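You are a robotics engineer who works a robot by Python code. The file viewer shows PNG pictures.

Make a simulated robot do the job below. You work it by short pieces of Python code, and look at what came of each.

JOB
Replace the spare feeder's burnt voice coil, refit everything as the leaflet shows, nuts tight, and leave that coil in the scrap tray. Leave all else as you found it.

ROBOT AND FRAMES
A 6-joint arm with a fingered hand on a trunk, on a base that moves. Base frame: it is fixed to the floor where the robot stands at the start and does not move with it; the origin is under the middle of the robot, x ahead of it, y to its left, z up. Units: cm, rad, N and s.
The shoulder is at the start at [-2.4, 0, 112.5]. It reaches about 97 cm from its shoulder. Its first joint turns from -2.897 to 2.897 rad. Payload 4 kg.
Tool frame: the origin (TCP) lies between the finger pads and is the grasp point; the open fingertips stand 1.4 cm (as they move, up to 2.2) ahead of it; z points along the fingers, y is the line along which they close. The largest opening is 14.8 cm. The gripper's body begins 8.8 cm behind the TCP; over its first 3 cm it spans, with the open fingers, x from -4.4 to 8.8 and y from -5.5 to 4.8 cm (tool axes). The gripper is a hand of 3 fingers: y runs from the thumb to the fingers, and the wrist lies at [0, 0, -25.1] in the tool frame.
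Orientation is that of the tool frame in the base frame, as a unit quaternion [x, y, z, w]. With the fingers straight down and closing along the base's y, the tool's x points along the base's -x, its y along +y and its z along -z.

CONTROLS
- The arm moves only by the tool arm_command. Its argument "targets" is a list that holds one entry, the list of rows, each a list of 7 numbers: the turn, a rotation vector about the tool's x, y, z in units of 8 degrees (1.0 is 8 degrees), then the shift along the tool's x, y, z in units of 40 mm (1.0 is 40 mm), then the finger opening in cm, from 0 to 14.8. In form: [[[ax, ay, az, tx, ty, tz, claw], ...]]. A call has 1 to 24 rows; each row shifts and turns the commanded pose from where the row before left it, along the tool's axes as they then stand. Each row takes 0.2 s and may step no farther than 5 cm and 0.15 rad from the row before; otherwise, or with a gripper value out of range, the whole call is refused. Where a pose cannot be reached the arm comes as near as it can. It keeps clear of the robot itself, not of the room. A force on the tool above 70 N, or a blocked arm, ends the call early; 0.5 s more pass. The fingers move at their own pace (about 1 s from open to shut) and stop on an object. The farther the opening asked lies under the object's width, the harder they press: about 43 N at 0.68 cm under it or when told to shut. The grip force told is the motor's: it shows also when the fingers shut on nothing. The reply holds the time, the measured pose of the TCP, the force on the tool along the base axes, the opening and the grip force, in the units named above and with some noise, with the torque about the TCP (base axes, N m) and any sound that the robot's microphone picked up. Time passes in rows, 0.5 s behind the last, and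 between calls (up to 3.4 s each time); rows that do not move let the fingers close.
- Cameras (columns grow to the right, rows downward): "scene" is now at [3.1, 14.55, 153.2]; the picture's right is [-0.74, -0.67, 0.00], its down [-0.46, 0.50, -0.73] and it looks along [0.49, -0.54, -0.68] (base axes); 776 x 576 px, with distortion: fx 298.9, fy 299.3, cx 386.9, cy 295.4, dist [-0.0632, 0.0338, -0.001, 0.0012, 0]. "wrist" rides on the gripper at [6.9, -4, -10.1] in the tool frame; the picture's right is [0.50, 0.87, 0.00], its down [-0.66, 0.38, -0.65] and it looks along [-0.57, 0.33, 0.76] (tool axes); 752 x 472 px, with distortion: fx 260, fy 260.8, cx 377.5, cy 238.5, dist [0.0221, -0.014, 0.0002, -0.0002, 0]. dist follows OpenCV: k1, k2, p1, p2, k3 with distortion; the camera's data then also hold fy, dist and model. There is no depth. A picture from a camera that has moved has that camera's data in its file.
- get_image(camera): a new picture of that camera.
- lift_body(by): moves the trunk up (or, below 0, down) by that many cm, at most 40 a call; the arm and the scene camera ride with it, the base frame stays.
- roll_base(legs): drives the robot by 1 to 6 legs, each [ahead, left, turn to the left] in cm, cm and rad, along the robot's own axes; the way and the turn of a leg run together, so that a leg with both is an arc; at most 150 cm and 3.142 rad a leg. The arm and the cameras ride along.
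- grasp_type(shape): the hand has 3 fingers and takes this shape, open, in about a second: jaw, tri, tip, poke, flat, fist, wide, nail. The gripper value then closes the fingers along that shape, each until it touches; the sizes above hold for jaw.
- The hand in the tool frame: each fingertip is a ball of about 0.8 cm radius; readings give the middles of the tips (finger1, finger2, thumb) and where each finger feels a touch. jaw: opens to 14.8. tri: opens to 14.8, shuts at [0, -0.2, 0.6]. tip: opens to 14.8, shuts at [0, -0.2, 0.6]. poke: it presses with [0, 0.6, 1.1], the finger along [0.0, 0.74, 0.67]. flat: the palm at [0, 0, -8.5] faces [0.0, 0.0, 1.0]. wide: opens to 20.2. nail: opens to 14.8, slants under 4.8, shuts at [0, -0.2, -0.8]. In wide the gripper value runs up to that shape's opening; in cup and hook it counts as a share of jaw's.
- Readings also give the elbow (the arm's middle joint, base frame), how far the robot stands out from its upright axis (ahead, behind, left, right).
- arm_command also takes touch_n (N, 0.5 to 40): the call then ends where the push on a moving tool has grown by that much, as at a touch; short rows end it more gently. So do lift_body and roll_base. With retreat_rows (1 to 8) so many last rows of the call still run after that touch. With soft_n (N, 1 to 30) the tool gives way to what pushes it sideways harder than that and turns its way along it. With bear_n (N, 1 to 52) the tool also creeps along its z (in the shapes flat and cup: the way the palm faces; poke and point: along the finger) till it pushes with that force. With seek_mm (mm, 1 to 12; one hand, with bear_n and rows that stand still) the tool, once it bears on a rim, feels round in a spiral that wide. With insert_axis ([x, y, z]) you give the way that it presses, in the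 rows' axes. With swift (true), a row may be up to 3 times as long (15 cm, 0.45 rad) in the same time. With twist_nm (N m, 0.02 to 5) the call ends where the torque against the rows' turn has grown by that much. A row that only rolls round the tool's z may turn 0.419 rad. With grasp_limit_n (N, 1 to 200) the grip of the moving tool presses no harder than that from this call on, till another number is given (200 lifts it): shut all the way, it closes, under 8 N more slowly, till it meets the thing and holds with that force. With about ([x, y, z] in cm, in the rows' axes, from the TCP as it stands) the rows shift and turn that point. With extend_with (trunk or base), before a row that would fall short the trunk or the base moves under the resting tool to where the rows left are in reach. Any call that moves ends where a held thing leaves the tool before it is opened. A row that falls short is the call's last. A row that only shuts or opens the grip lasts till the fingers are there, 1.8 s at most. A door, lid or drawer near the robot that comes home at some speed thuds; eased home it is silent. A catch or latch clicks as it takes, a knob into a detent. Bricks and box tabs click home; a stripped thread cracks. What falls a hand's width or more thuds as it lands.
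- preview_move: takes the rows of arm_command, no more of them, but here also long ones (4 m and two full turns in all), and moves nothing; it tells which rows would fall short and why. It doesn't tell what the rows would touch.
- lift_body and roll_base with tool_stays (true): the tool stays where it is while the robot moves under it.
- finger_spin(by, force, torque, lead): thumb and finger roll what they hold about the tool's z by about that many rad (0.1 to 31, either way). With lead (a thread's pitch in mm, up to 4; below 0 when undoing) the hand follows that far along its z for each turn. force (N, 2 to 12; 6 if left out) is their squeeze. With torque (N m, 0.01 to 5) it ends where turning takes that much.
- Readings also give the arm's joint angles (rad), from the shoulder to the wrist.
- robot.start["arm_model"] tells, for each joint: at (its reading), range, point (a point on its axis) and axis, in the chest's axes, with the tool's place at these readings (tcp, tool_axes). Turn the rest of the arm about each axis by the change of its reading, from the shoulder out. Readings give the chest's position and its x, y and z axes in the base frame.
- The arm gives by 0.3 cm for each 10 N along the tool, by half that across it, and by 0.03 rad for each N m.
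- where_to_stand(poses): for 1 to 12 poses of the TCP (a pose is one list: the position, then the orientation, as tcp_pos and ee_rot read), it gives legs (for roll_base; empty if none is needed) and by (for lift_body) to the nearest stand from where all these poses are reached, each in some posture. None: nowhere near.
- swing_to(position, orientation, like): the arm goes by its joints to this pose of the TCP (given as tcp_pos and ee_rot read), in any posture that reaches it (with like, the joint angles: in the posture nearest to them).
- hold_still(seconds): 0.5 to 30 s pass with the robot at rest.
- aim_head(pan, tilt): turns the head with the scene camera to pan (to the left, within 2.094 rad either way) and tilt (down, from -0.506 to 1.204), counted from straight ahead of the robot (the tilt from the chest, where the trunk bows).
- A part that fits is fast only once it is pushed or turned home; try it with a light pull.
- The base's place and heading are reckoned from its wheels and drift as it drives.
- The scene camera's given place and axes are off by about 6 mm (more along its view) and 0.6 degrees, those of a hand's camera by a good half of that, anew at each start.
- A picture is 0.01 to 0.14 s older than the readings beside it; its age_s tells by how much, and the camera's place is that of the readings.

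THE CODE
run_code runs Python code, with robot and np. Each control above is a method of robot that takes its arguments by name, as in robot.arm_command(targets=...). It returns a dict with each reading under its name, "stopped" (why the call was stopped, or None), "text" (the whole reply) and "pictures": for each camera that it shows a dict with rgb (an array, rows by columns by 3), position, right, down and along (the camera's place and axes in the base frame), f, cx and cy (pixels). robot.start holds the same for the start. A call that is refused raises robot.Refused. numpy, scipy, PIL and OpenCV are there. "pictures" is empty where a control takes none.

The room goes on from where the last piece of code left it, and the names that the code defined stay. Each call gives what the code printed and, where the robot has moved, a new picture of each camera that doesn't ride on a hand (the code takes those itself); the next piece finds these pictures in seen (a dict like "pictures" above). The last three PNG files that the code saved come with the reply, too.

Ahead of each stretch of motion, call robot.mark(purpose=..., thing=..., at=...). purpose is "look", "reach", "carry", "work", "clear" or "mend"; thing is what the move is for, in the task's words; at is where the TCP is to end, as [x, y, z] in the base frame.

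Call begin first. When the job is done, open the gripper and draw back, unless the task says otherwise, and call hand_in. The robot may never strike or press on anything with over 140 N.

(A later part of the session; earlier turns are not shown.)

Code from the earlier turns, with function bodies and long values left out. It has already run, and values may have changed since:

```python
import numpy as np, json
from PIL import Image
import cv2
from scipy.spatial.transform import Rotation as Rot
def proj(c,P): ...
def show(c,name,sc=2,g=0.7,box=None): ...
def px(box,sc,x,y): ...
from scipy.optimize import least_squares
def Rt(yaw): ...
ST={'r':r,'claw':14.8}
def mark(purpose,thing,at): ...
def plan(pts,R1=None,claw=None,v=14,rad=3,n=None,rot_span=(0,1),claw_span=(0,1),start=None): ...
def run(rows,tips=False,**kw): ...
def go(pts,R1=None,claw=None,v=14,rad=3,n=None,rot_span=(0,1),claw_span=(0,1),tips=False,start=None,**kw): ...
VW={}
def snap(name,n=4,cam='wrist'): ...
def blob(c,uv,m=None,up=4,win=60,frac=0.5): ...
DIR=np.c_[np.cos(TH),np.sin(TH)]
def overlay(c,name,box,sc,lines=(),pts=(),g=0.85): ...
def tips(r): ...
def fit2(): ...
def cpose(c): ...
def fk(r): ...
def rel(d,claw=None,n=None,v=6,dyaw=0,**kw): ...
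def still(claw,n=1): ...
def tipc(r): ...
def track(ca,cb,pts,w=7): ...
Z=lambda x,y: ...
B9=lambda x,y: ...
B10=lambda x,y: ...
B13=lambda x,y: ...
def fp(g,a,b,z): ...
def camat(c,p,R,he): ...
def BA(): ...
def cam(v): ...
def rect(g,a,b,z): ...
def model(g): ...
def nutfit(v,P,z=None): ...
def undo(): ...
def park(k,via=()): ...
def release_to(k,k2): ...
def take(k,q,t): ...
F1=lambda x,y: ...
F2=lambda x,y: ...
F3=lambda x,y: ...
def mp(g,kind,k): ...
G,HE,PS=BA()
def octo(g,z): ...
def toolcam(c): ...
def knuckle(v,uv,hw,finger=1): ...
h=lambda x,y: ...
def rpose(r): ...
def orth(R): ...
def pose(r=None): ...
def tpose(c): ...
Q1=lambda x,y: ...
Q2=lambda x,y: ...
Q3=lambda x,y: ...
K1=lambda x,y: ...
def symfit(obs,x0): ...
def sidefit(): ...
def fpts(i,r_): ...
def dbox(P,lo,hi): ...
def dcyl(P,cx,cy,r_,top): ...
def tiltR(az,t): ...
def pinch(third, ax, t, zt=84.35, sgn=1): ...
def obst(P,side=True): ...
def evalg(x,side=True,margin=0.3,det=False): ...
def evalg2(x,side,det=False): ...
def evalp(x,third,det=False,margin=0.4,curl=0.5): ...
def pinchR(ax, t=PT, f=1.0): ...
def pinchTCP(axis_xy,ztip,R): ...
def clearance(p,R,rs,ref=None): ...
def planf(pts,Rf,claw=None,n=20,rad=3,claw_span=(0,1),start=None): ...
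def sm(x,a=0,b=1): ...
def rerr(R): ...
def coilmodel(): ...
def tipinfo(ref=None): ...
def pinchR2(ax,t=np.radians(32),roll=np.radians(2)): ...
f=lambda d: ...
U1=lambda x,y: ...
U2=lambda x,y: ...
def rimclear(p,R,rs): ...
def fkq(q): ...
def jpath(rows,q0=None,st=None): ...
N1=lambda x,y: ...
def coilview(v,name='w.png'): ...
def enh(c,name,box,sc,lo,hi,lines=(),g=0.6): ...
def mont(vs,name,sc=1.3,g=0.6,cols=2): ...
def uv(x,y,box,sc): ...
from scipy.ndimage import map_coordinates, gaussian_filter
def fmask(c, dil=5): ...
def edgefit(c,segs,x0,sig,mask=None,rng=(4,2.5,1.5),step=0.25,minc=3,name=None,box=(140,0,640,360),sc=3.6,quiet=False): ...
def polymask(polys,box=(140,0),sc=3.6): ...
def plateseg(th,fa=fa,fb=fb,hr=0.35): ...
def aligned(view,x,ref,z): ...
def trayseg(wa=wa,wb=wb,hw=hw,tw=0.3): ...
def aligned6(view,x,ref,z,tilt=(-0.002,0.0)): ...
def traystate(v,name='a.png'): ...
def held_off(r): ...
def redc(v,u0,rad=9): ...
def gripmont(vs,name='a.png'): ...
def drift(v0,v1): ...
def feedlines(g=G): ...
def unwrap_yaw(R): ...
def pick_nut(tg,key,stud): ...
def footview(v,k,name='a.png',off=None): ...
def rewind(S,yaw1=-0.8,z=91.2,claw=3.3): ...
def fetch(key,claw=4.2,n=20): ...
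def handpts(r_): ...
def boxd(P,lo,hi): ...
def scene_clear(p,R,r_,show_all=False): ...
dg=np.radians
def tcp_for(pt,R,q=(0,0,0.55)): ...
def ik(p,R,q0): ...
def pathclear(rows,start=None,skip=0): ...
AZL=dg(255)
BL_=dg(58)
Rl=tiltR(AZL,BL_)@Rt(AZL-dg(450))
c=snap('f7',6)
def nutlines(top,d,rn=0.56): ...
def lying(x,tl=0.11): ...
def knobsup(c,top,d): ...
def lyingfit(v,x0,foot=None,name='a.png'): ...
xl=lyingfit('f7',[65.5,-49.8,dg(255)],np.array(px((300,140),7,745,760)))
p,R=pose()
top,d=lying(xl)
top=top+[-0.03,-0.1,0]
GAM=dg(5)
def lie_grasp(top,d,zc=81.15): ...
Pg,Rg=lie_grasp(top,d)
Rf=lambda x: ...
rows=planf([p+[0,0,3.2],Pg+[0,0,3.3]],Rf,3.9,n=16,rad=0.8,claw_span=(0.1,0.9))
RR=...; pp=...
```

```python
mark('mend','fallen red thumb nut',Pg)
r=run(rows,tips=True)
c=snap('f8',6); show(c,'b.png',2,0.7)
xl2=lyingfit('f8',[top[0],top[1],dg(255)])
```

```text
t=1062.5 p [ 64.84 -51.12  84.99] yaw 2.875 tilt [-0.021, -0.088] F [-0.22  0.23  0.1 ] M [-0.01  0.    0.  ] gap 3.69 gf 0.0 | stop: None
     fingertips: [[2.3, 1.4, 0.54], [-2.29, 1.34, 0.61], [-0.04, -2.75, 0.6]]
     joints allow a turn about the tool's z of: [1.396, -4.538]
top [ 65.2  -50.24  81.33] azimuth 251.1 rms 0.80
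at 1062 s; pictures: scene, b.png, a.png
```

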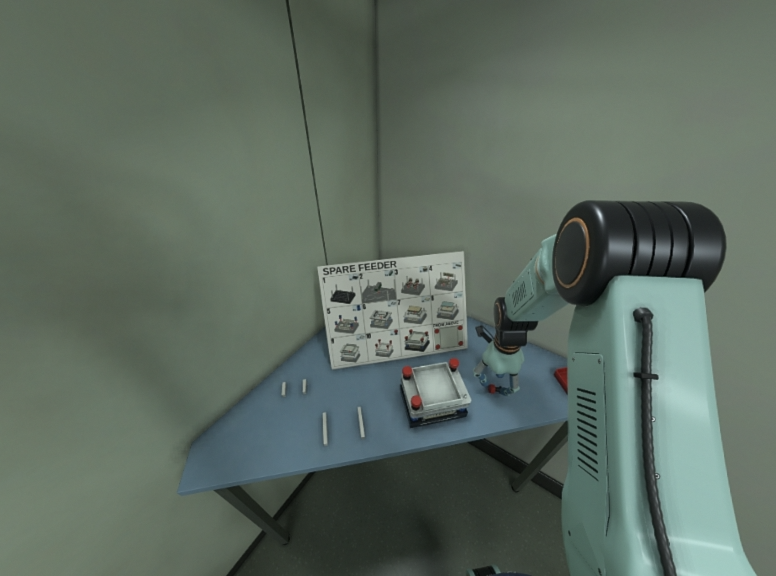

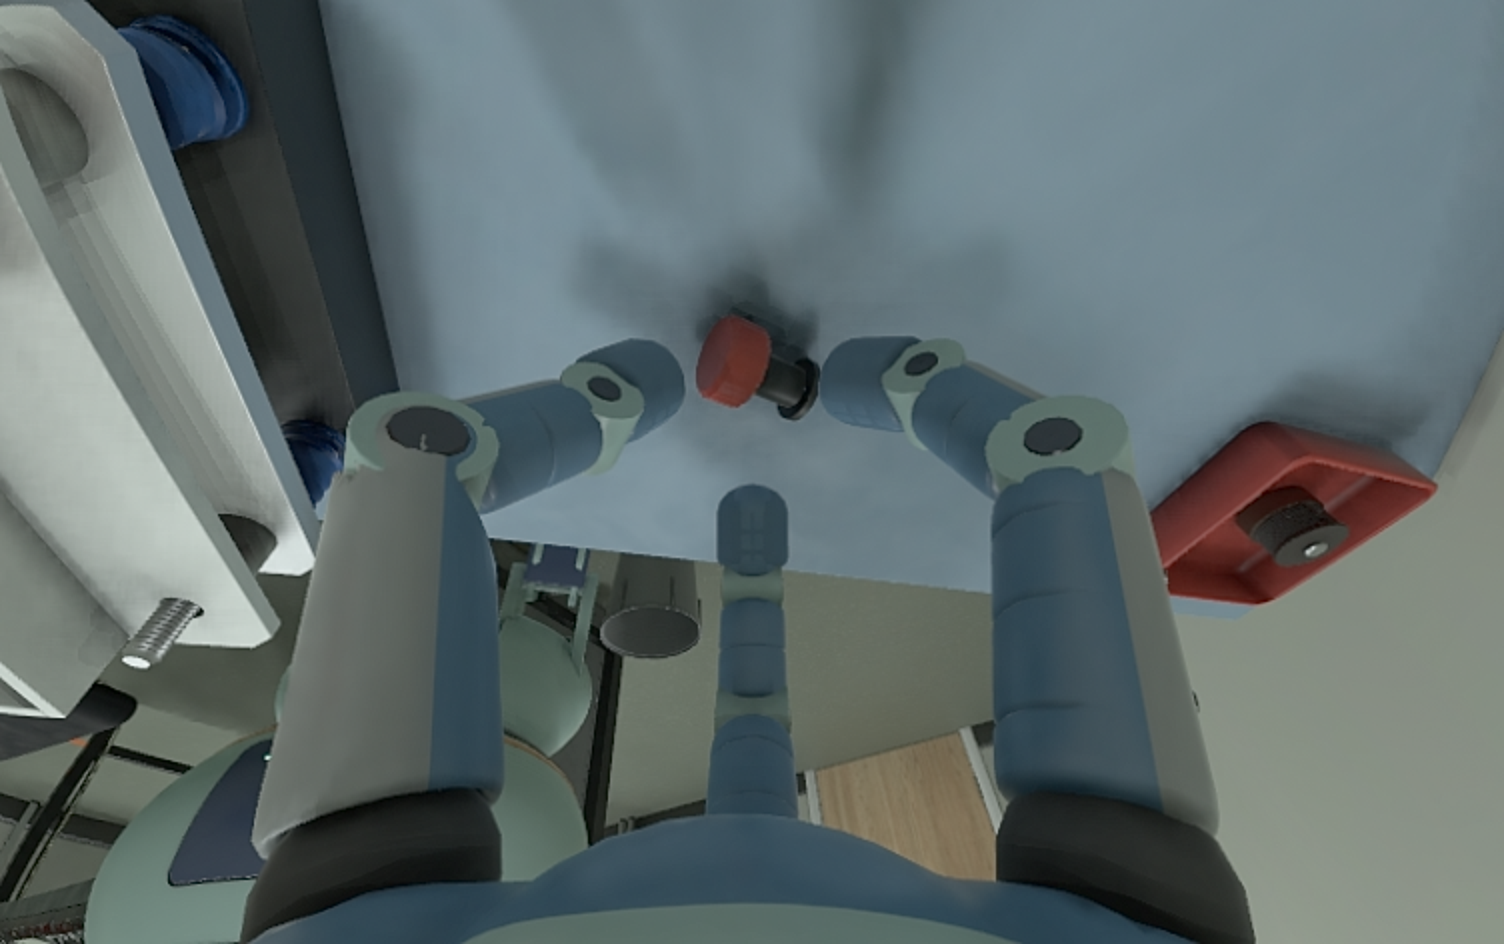

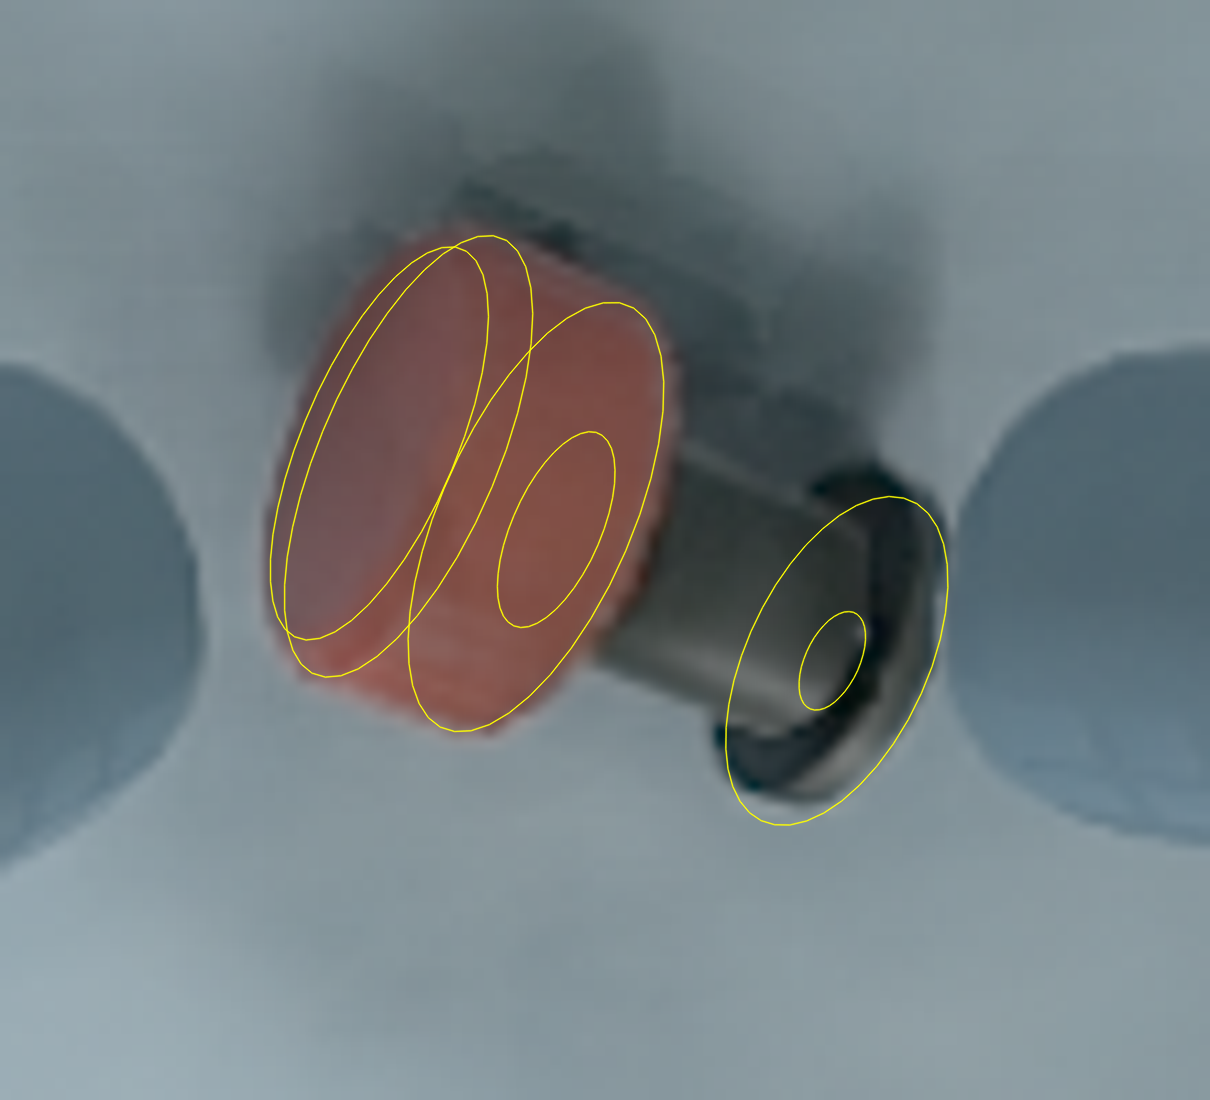

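```python
c=cam('f8'); top,d=lying(xl2); u=proj(c,top+1.5*d)[0].round().astype(int); B=(u[0]-55,u[1]-50)
xl2=lyingfit('f8',xl2,np.array(px(B,11,838,638)),name='b.png')
top,d=lying(xl2); p,R=pose(); pv,Rv=tpose(VW['f8'])
Pg,Rg=lie_grasp(top,d,81.2); Pg=Pg+(p-pv); print(Pg)
mark('mend','fallen red thumb nut',Pg)
r=go([np.r_[Pg[:2],84.0],Pg],Rg,3.6,n=9,rad=0.3,rot_span=(0,0.4),touch_n=3,tips=True)
c=snap('f9',6)
overlay(cam('f9'),'a.png',(310,150,450,270),10,nutlines(top,d),g=0.5)
```

```text
top [ 65.16 -50.21  81.33] azimuth 254.4 rms 0.73
[ 64.91 -51.11  81.74]
t=1064.5 p [ 64.9  -50.97  81.79] yaw 2.877 tilt [-0.022, -0.087] F [0.44 1.19 0.4 ] M [-0.01  0.04 -0.01] gap 3.53 gf 0.1 | stop: None
     fingertips: [[2.19, 1.33, 0.53], [-2.29, 1.34, 0.61], [0.01, -2.61, 0.6]]
     joints allow a turn about the tool's z of: [1.396, -4.538]
at 1065 s; pictures: scene, b.png, a.png
```

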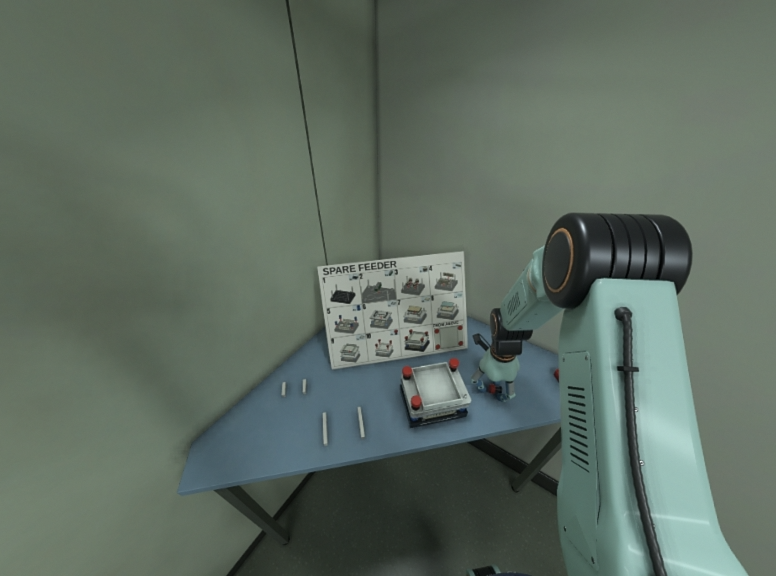

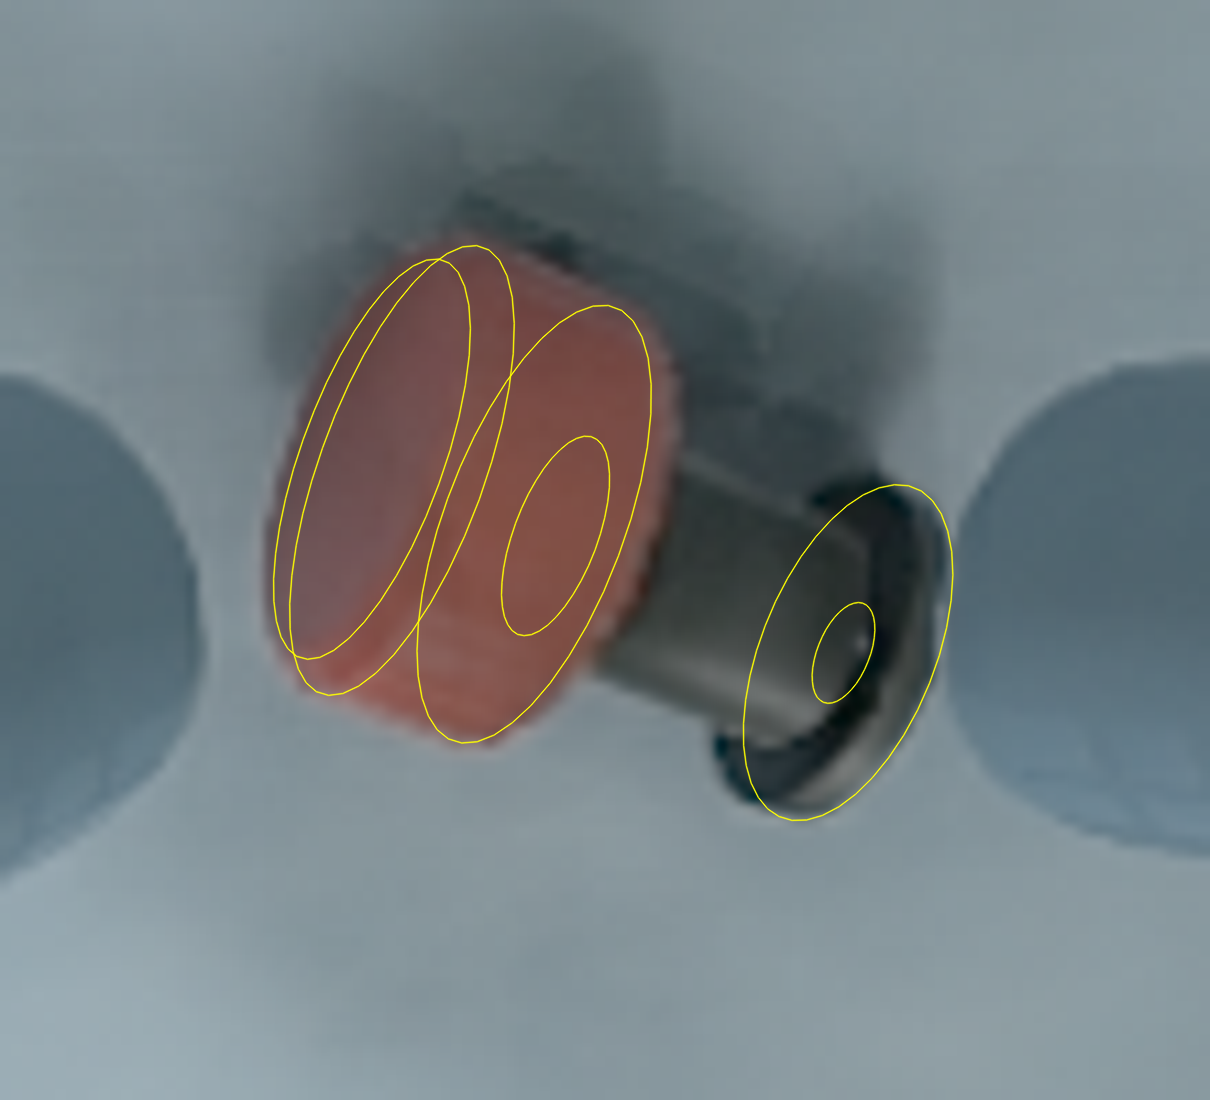

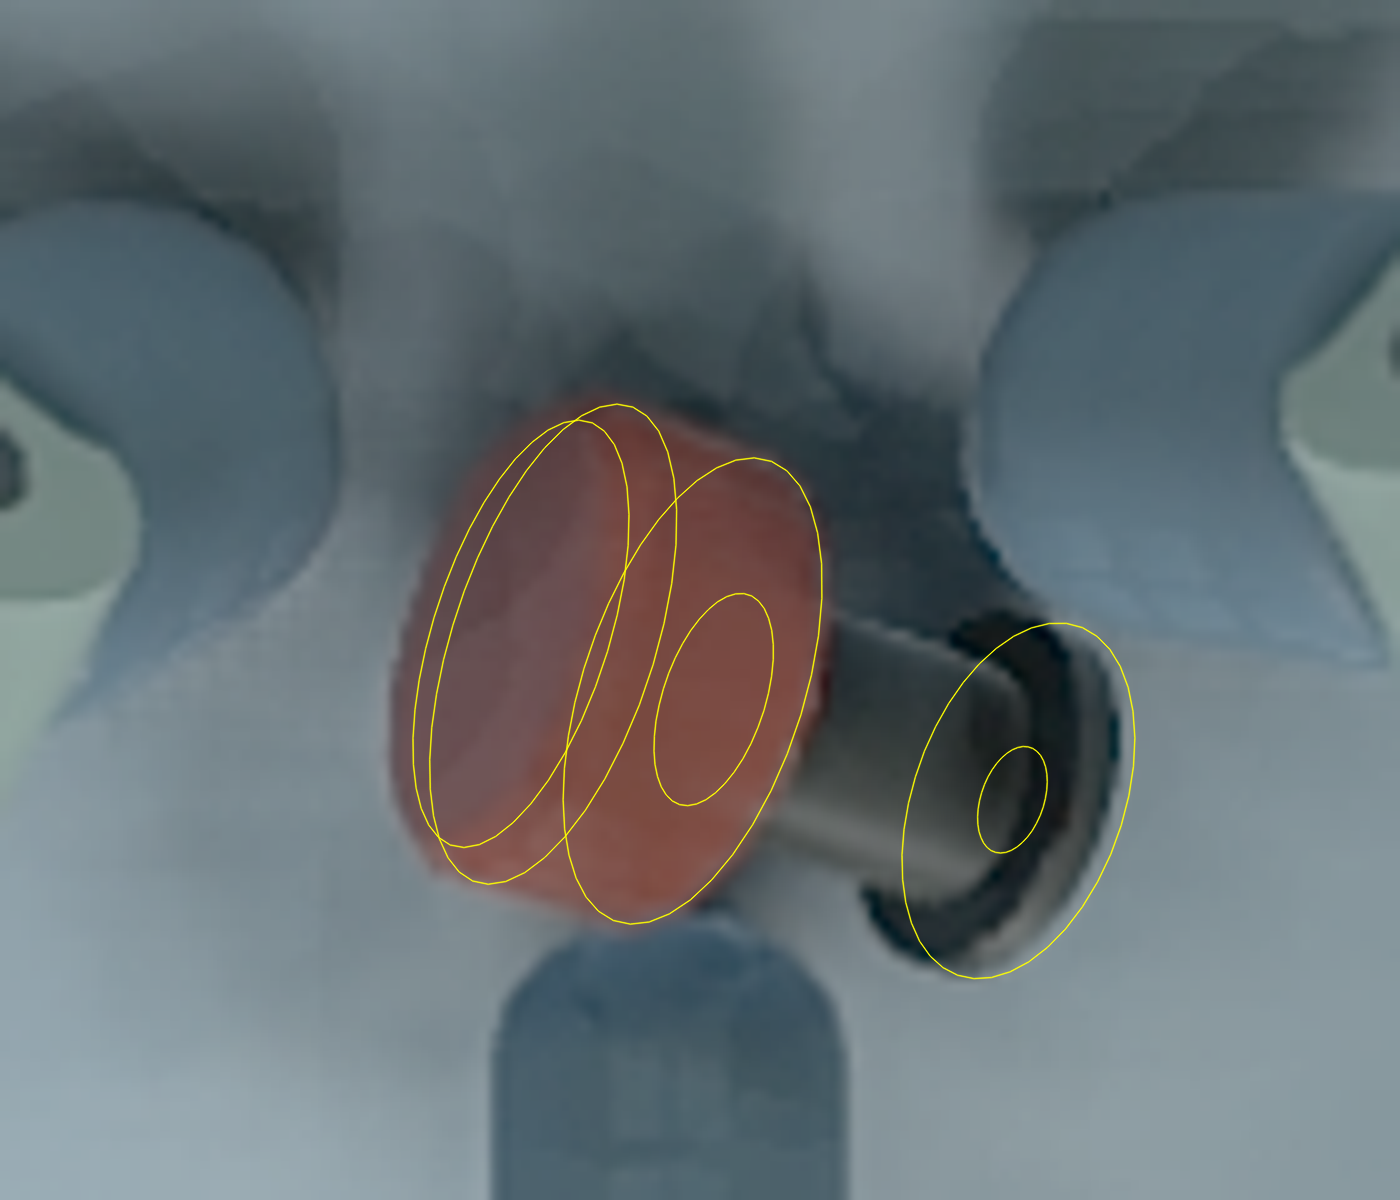

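```python
r=run(still(0,1),tips=True,grasp_limit_n=6)
c=snap('f10',6)
overlay(cam('f10'),'a.png',(310,150,450,270),10,nutlines(top-0.08*d,d),g=0.5)
p,R=pose(); print([ (lambda P:(round(float((P-top)@d),2),np.round(P-top-((P-top)@d)*d,2).tolist()))(p+R@np.array(t)) for t in r['touch'] if t is not None])
```

```text
t=1065.9 p [ 64.89 -50.97  81.78] yaw 2.877 tilt [-0.022, -0.087] F [-0.7   0.34 -0.6 ] M [-0.   -0.01 -0.02] gap 1.58 gf 5.5 | stop: None
     mean force: [0.04, 0.07, 0.11]
     fingertips: [[1.21, 0.72, 0.48], [-1.29, 0.71, 0.54], [0.0, -1.53, 0.65]]
     touch: [[0.94, 0.5, 0.56], [-1.01, 0.53, 0.58], [0.03, -1.09, 0.63]]
     joints allow a turn about the tool's z of: [1.396, -4.538]
[(1.34, [0.86, -0.25, 0.09]), (1.39, [-1.02, 0.28, 0.08]), (-0.2, [-0.02, 0.04, -0.29])]
at 1066 s; pictures: scene, a.png
```

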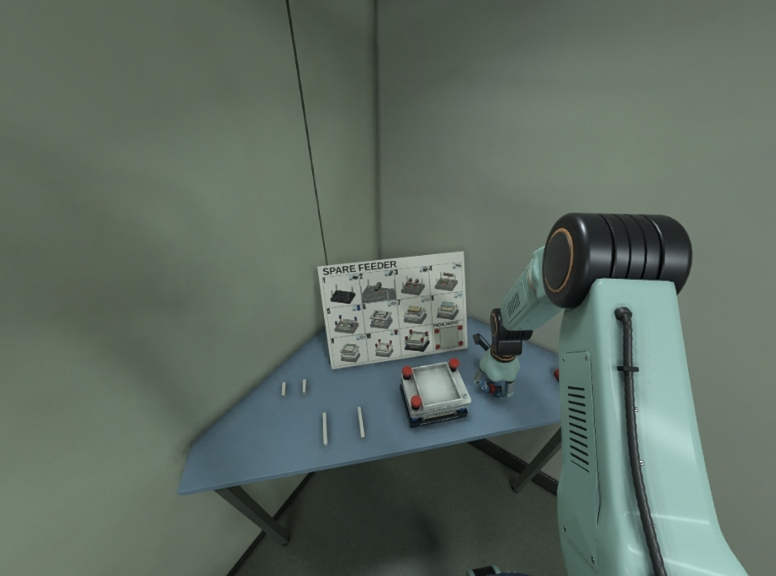

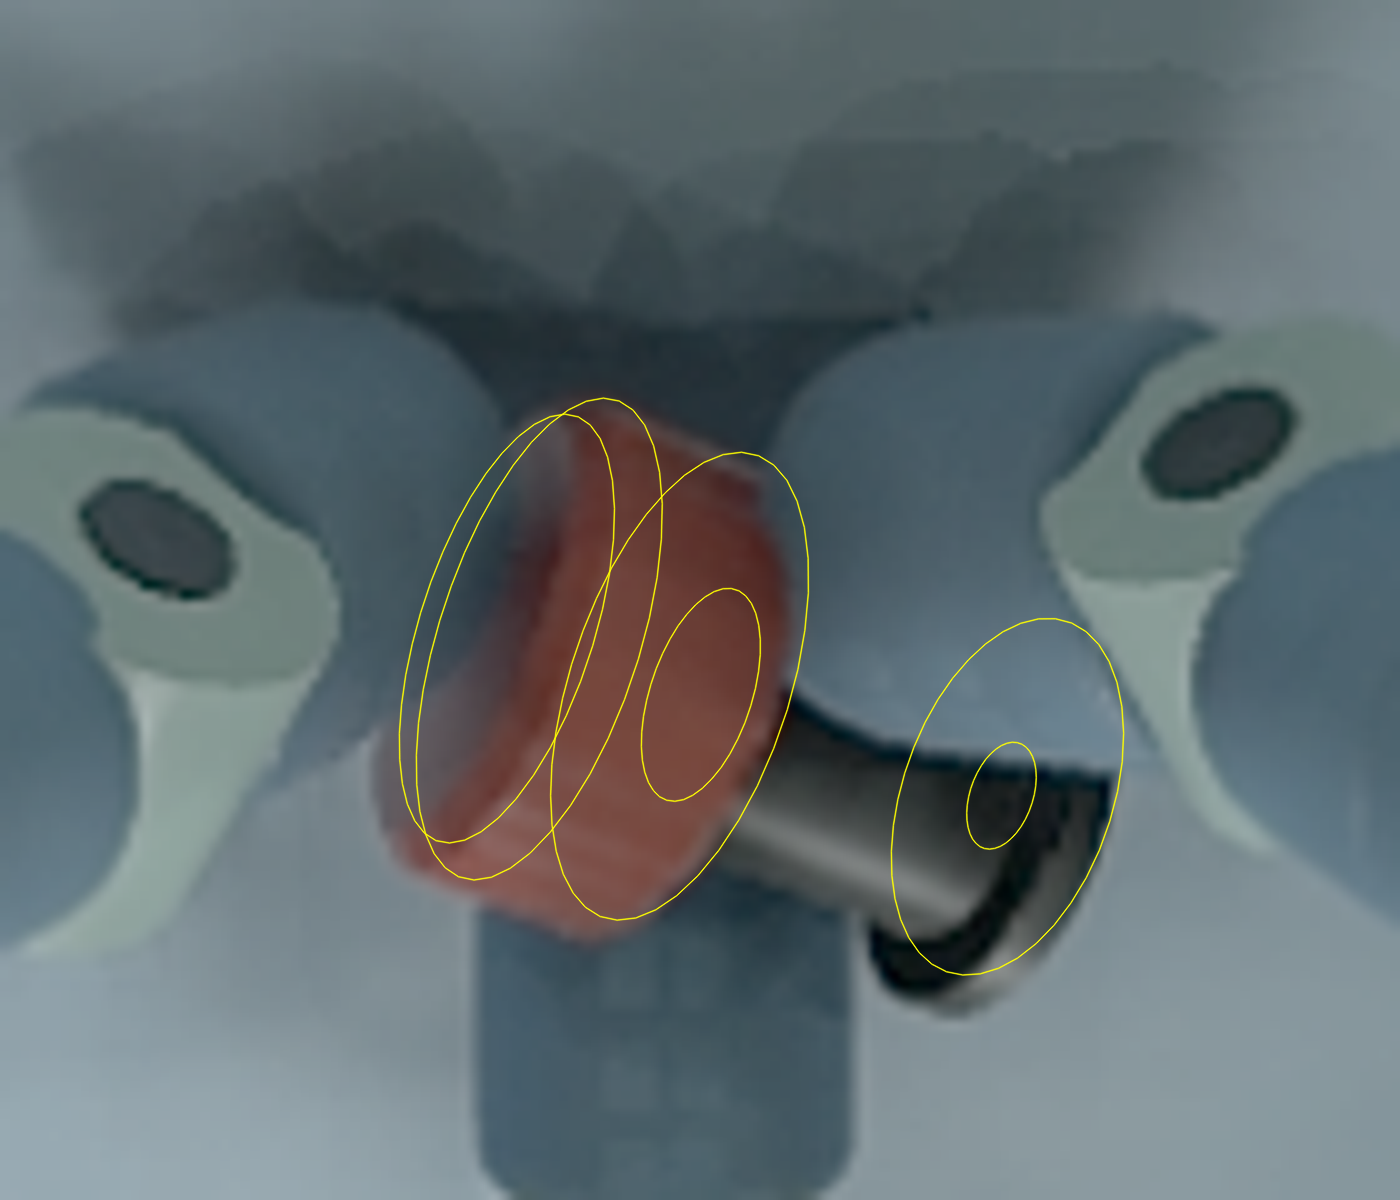

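```python
p,R=pose()
r=go([p+[0,0,1.0]],R,n=4,tips=True)
c=snap('f11',8); drift('f10','f11')
from scipy.spatial import ConvexHull
TH=np.linspace(0,2*np.pi,48,endpoint=False)[:,None]
ND=dict(kl=1.15,kr=1.24,ch=0.17,rn=0.56,L=3.13,ft=0.22,fr=1.0)
def nutparts(top,d,D=None):
    D=D or ND; d=np.array(d,float); d=d/np.linalg.norm(d); a=np.cross(d,[1,0,0] if abs(d[0])<.9 else [0,1,0]); a/=np.linalg.norm(a); b=np.cross(d,a)
    ring=lambda s,r:np.array(top)+s*d+r*(np.cos(TH)*a+np.sin(TH)*b)
    return [np.r_[ring(0,D['kr']-D['ch']),ring(D['ch'],D['kr']),ring(D['kl']-D['ch'],D['kr']),ring(D['kl'],D['kr']-D['ch'])],np.r_[ring(D['kl'],D['rn']),ring(D['L']-D['ft'],D['rn'])],np.r_[ring(D['L']-D['ft'],D['fr']),ring(D['L']-0.04,D['fr']),ring(D['L'],D['fr']-.04)]]
def hulls(c,top,d,D=None):
    out=[]
    for P in nutparts(top,d,D):
        u=proj(c,P); out.append(u[ConvexHull(u).vertices])
    return out
def sdist(Hh,q):
    e=np.roll(Hh,-1,0)-Hh; n_=np.c_[e[:,1],-e[:,0]]/np.linalg.norm(e,axis=1)[:,None]; return ((q[:,None]-Hh[None])*n_[None]).sum(2).max(1)
def drawnut(c,top,d,name,box,sc,pts=(),D=None,extra=()):
    overlay(c,name,box,sc,extra,g=0.5); I=np.array(Image.open(name)); f=lambda u:(u+0.5-np.array(box[:2]))*sc-0.5
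    for Hh in hulls(c,top,d,D): cv2.polylines(I,[np.round(f(Hh)*8).astype(np.int32)],True,(0,255,255),1,cv2.LINE_AA,3)
    for q in pts: cv2.circle(I,tuple(np.round(f(q)).astype(int).tolist()),2,(255,0,255),-1)
    Image.fromarray(I).save(name)
def siledges(c,top,d,mask,rg,D=None,minc=5):
    Hs=hulls(c,top,d,D); im=c['rgb'].astype(float); out=[]
    for k,Hh in enumerate(Hs):
        L=np.r_[Hh,Hh[:1]]; S=np.r_[0,np.cumsum(np.linalg.norm(np.diff(L,axis=0),axis=1))]; s=np.arange(0.7,S[-1]-0.7,1.5)
        f=lambda s:np.array([np.interp(s,S,L[:,j]) for j in range(2)]).T
        u=f(s); tn=f(s+0.6)-f(s-0.6); tn/=np.linalg.norm(tn,axis=1)[:,None]; nr=np.c_[tn[:,1],-tn[:,0]]
        ok=np.ones(len(u),bool)
        for j,H2 in enumerate(Hs):
            if j!=k: ok&=sdist(H2,u)>2.0
        if mask is not None: ok&=mask[u[:,1].round().astype(int),u[:,0].round().astype(int)]==0
        o=np.arange(-rg-1,rg+1.01,0.25); q=u[:,None]+o[None,:,None]*nr[:,None]
        prof=np.stack([map_coordinates(im[...,j],[q[...,1],q[...,0]],order=3) for j in range(3)],-1)
        g=np.linalg.norm(prof[:,4:]-prof[:,:-4],axis=2); oo=o[2:-2]; j=g.argmax(1); ok&=(g.max(1)>minc)&(j>1)&(j<len(oo)-2)
        off=np.array([(oo[max(0,jj-3):jj+4]*g[i,max(0,jj-3):jj+4]**3).sum()/max(1e-9,(g[i,max(0,jj-3):jj+4]**3).sum()) for i,jj in enumerate(j)])
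        out.append((u+off[:,None]*nr)[ok])
    return out
rob=lambda r:np.sign(r)*np.sqrt(np.log1p((r/0.5)**2))*0.6
# dimensions from the two free views of the lying nut
keys=list(ND); xs={v:np.r_[top,dg(254.4),0.11] for v in('f8','f9')}; D=dict(ND)
mk=lambda x:(x[:3],np.array([np.cos(x[3])*np.cos(x[4]),np.sin(x[3])*np.cos(x[4]),-np.sin(x[4])]))
M9=polymask([[(480,900),(860,900),(860,1200),(480,1200)],[(940,400),(1400,400),(1400,680),(1040,640)]],(310,150),10)
cams={v:cam(v) for v in xs}
for rg in(3,2,1.5):
    E={v:siledges(cams[v],*mk(xs[v]),M9 if v=='f9' else None,rg,D) for v in xs}
    def f(z):
        Dd=dict(zip(keys,z[:7])); o=[]
        for i,v in enumerate(xs):
            x=np.r_[z[9+3*i:12+3*i],z[7:9]]; o+=[rob(sdist(Hh,e)) for Hh,e in zip(hulls(cams[v],*mk(x),Dd),E[v]) if len(e)]; o.append([(x[2]-81.33)/0.06])
        o.append((z[:7]-np.array([ND[k] for k in keys]))/np.array([.1,.03,.05,.05,.04,.06,.04])); o.append([(z[8]-0.11)/0.015]); return np.concatenate(o)
    z=least_squares(f,np.r_[[D[k] for k in keys],xs['f8'][3:],xs['f8'][:3],xs['f9'][:3]],diff_step=None,x_scale=0.1).x
    D=dict(zip(keys,z[:7])); xs={v:np.r_[z[9+3*i:12+3*i],z[7:9]] for i,v in enumerate(xs)}
print({k:round(v,3) for k,v in D.items()},xs,np.degrees(z[7:9]))
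drawnut(cams['f9'],*mk(xs['f9']),'b.png',(330,170,440,265),12,np.concatenate(E['f9']),D)
show(cam('f11'),'a.png',10,0.5,(310,150,450,270))
```

```text
t=1067.0 p [ 64.85 -51.02  82.71] yaw 2.876 tilt [-0.022, -0.087] F [ 0.74 -0.65 -0.3 ] M [ 0.01 -0.    0.01] gap 1.54 gf 6.5 | stop: None
     fingertips: [[1.23, 0.71, 0.65], [-1.29, 0.71, 0.54], [0.0, -1.53, 0.65]]
     touch: [[0.97, 0.35, 0.53], [-0.99, 0.54, 0.65], [-0.02, -1.06, 0.5]]
     joints allow a turn about the tool's z of: [1.396, -4.538]
drift px {'knob': (0.33, 0.18), 'thumbDIP': (-0.06, 0.01), 'f1DIP': (0.02, -0.04), 'thumbPIP': (-0.04, -0.01), 'f1PIP': (-0.35, -0.01)}
{'kl': np.float64(1.232), 'kr': np.float64(1.238), 'ch': np.float64(0.141), 'rn': np.float64(0.596), 'L': np.float64(3.178), 'ft': np.float64(0.24), 'fr': np.float64(1.001)} {'f8': array([ 65.21, -50.16,  81.35,   4.43,   0.12]), 'f9': array([ 65.2 , -50.1 ,  81.34,   4.43,   0.12])} [253.6    6.65]
at 1067 s; pictures: scene, b.png, a.png
```

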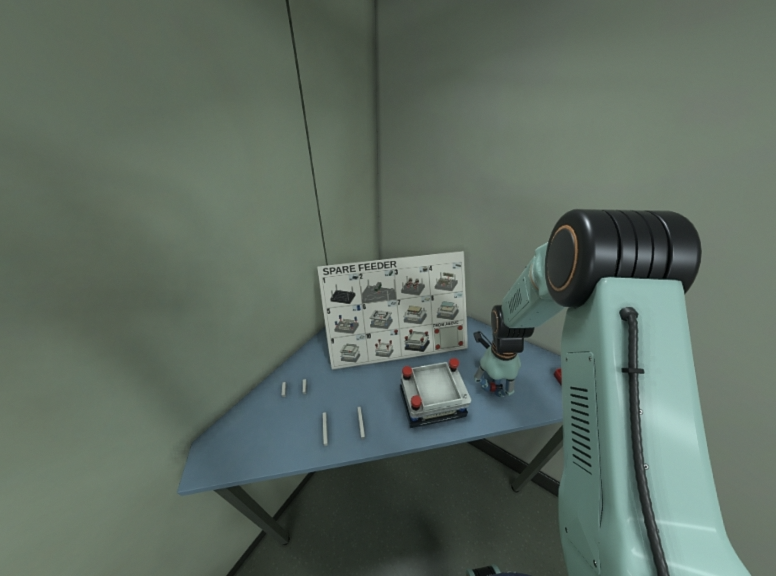

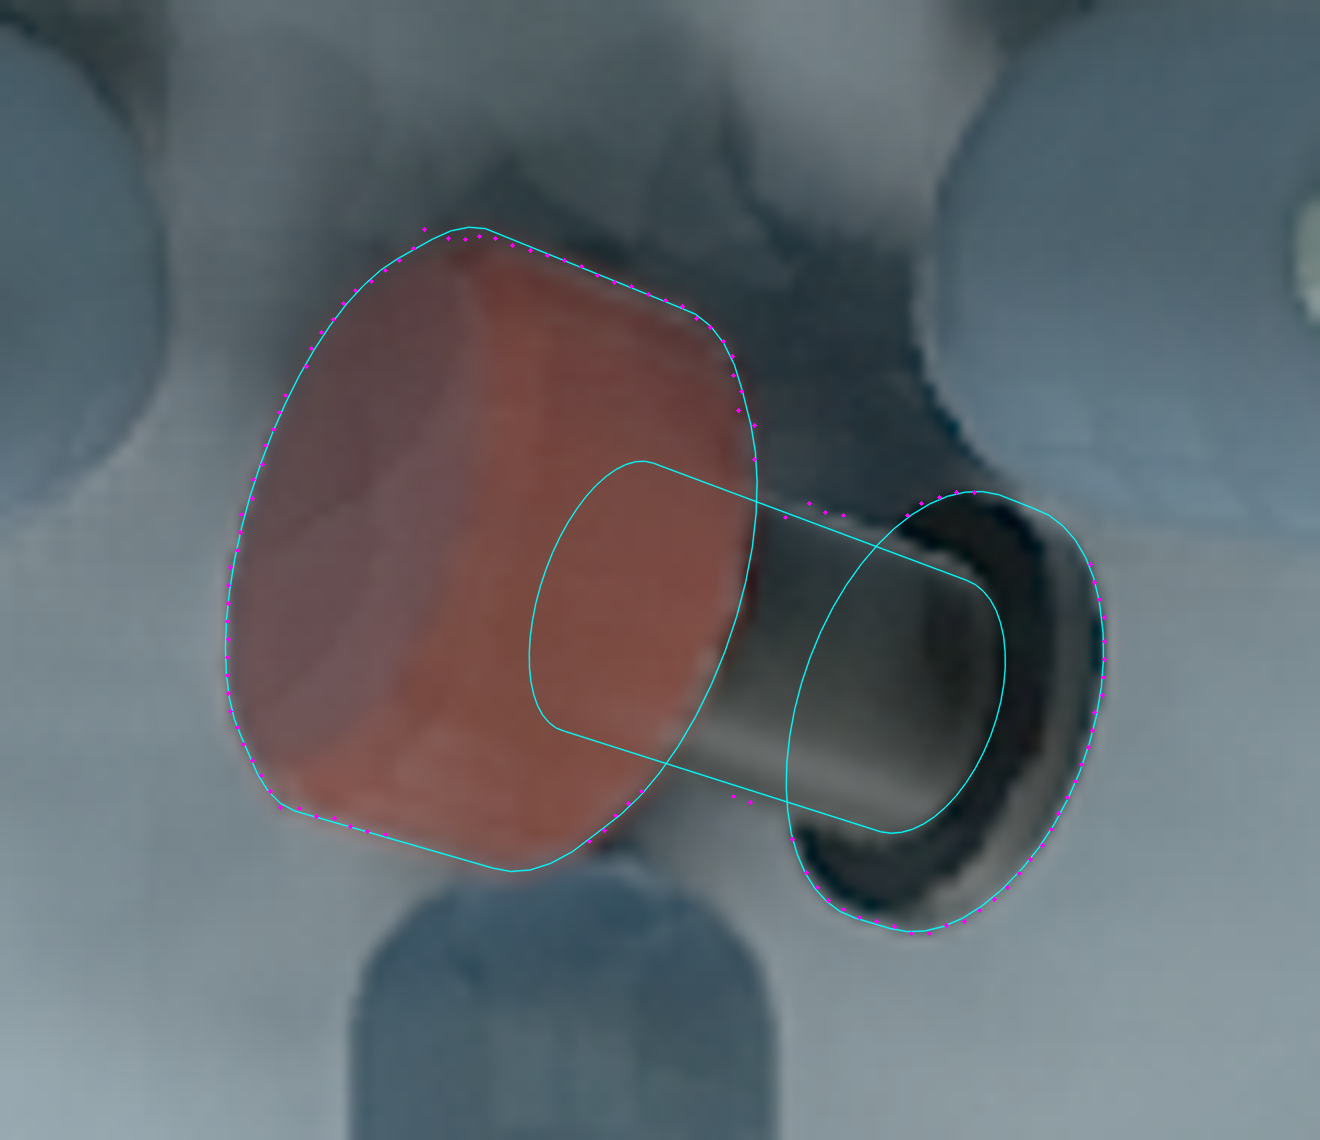

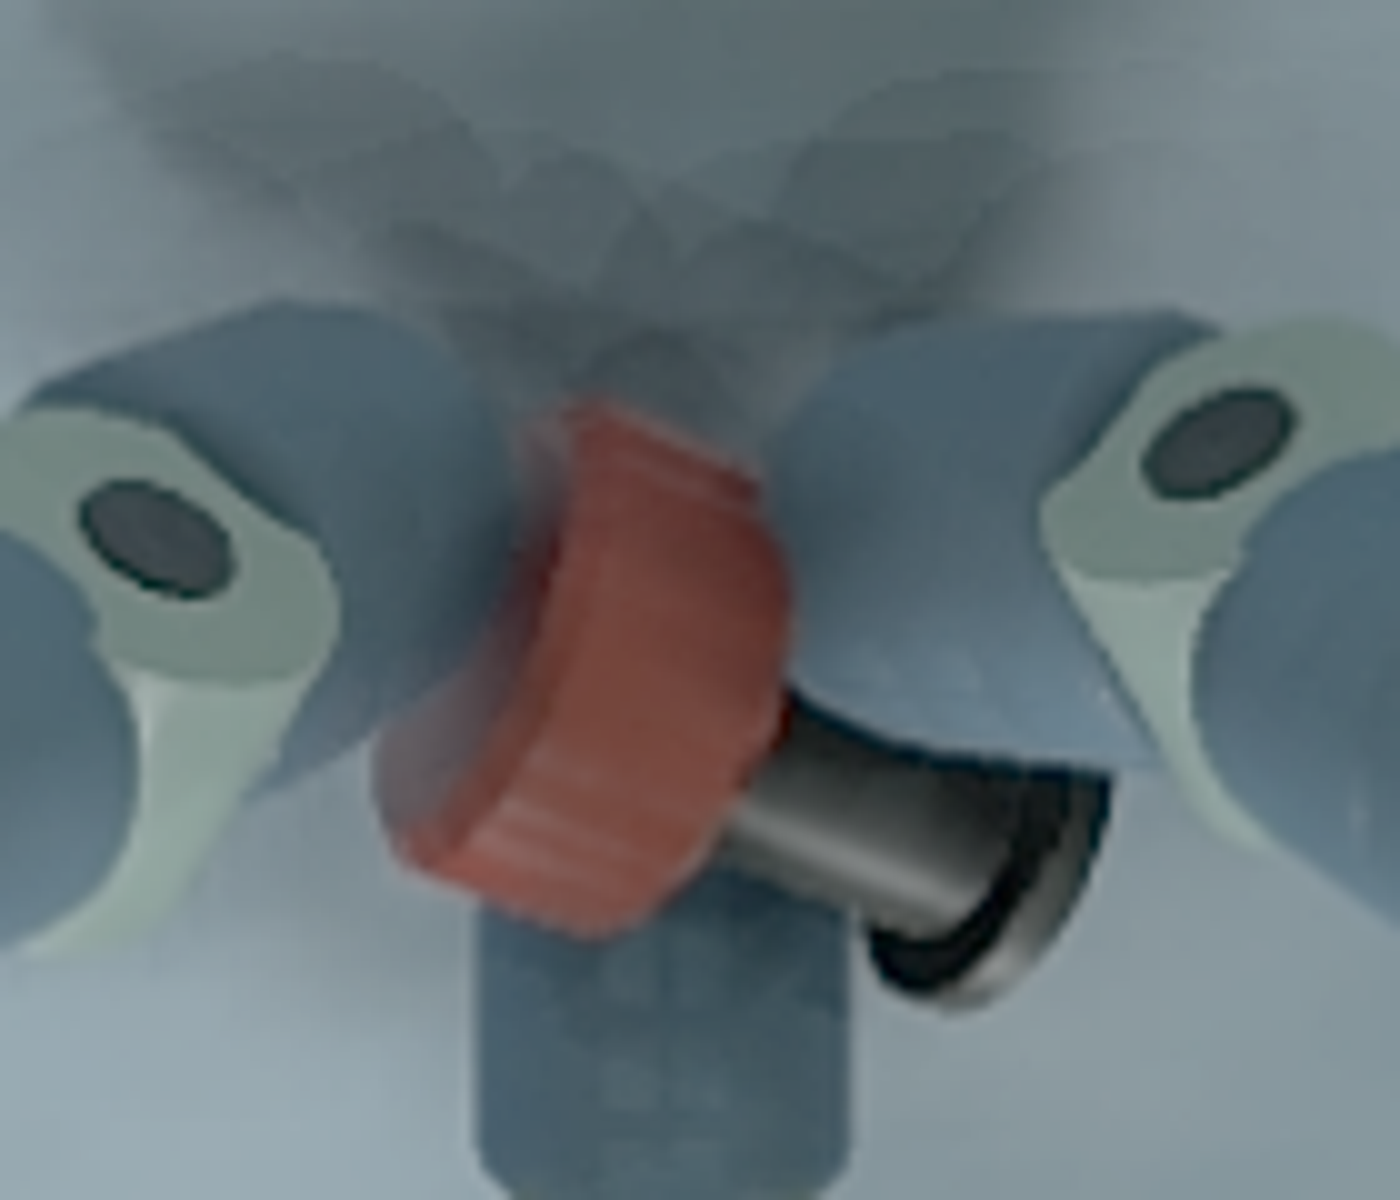

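```python
c=cam('f11')
show(c,'/tmp/a.png',sc=1.5,g=0.6)
show(c,'/tmp/b.png',sc=6,g=0.5,box=(290,130,470,280))
print(pose())
```

```text
(array([ 64.85, -51.02,  82.71]), array([[ 0.97, -0.26, -0.02],
       [-0.26, -0.96, -0.09],
       [ 0.  ,  0.09, -1.  ]]))
at 1067 s; pictures: a.png, b.png
```

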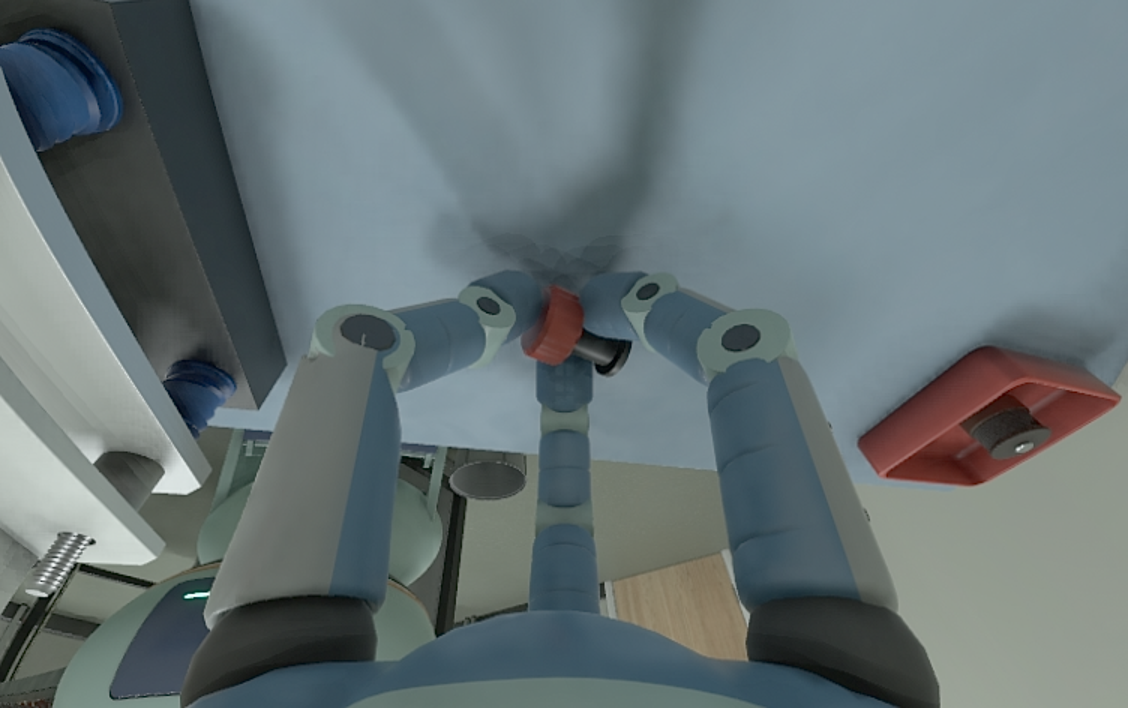

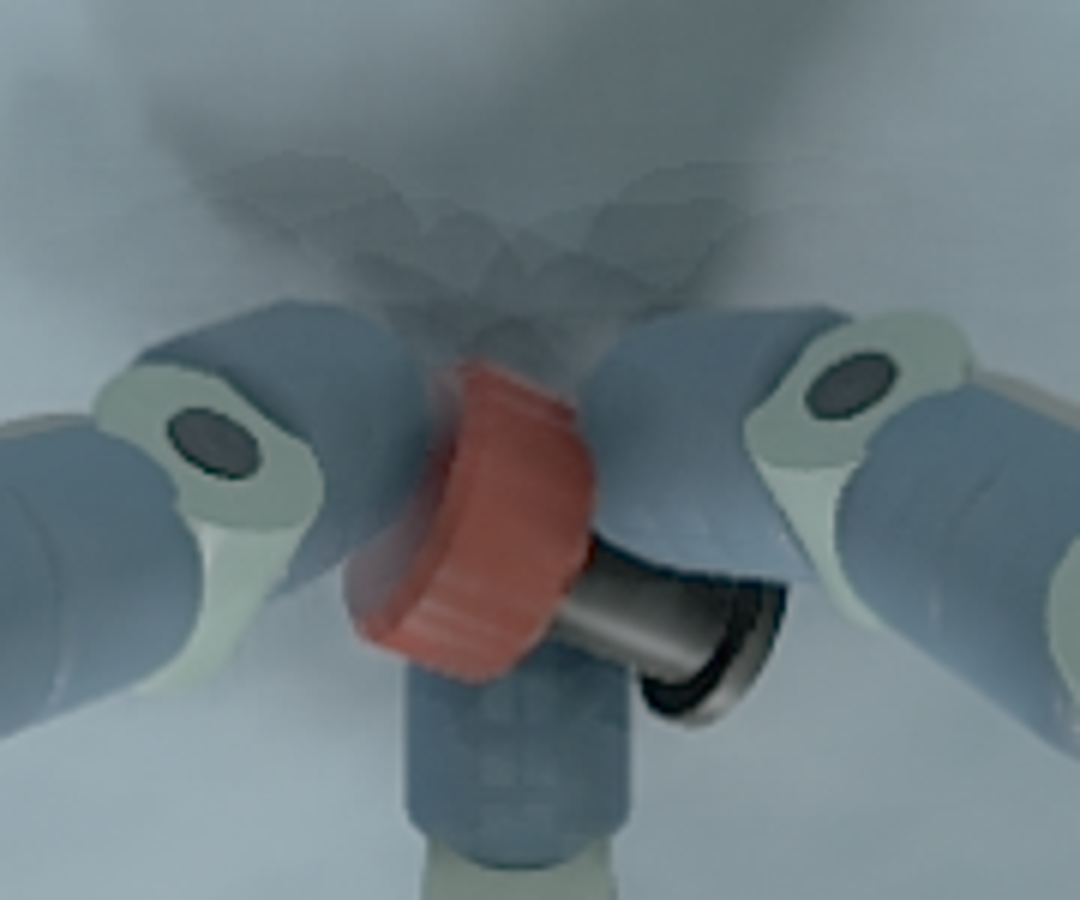

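```python
from scipy.optimize import least_squares
MK=polymask([[(0,300),(300,290),(400,330),(450,400),(445,500),(365,580),(270,610),(100,720),(0,740)],[(565,380),(700,300),(1080,300),(1080,760),(810,600),(700,598),(585,555)]],box=(290,130),sc=6)
def handcam(v):
    c=VW[v]; return camat(c,np.zeros(3),np.eye(3),HE)
def dvec(a,b): 
    d=np.array([a,1,b]); return d/np.linalg.norm(d)
def fit_in(v,x0,mask,rgs=(6,4,3,2,1.5),prior=None):
    c=handcam(v); x=np.array(x0,float)
    for rg in rgs:
        E=siledges(c,x[:3],dvec(*x[3:]),mask,rg,D)
        def res(y):
            Hs=hulls(c,y[:3],dvec(*y[3:]),D)
            r=np.concatenate([rob(sdist(Hh,e)) for Hh,e in zip(Hs,E) if len(e)])
            return np.r_[r,prior(y)] if prior else r
        s=least_squares(res,x,x_scale=[.1,.1,.1,.05,.05]); x=s.x
    cov=np.linalg.inv(s.jac.T@s.jac)*np.mean(s.fun**2)
    print('x',np.round(x,3).tolist(),'sd',np.round(np.sqrt(np.diag(cov)),3).tolist(),'rms',np.sqrt(np.mean(s.fun**2)),[len(e) for e in E])
    return x,E,c
for x0 in ([0,-1.08,0.55,0,0],[0,-1.08,0.7,0,-0.1],[0.1,-1.08,0.7,0.05,-0.15]):
    x,E,hc=fit_in('f11',x0,MK)
drawnut(hc,x[:3],dvec(*x[3:]),'/tmp/b.png',(320,165,440,265),9,np.concatenate(E),D)
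print(ST['r']['text'])
```

```text
x [-0.103, -1.031, 0.463, 0.026, 0.061] sd [0.016, 0.01, 0.022, 0.005, 0.006] rms 0.35089523057031674 [41, 0, 27]
x [-0.104, -1.032, 0.462, 0.026, 0.061] sd [0.016, 0.01, 0.022, 0.005, 0.006] rms 0.35184724864562616 [41, 0, 27]
x [-0.104, -1.031, 0.463, 0.026, 0.061] sd [0.016, 0.01, 0.022, 0.005, 0.006] rms 0.3521895769689937 [41, 0, 27]
time_s: 1067.0
tcp_pos: [37.78, -73.52, 82.74]
ee_rot: [0.939, -0.34, -0.014, 0.043]
ft_force: [0.4, -0.9, -0.3]
moment: [0.01, -0.01, 0.01]
finger_gap: 1.54
grasp_force: 6.5
shape: tip
fingertips: [[1.23, 0.71, 0.65], [-1.29, 0.71, 0.54], [0.0, -1.53, 0.65]]
touch: [[0.97, 0.35, 0.53], [-0.99, 0.54, 0.65], [-0.02, -1.06, 0.5]]
joint angles: [0.335, 0.656, 0.0, 1.873, -0.098, 0.482, 1.587]
elbow: [25.95, -57.11, 136.48]
joints allow a turn about the tool's z of: [1.396, -4.538]
trunk travel left (down, up): [-27.5, 4.2]
robot x, y, heading: [6.24, -38.83, -0.433]
stands out: [53.6, 27.8, 35.0, 26.0]
chest position: [1.52, -36.7, 112.88]
chest axes: [[0.8993, -0.4168, -0.1322], [0.4205, 0.9073, 0.0], [0.12, -0.0556, 0.9912]]
head pan, tilt: [-0.201, 0.719]
at 1067 s; pictures: b.png
```

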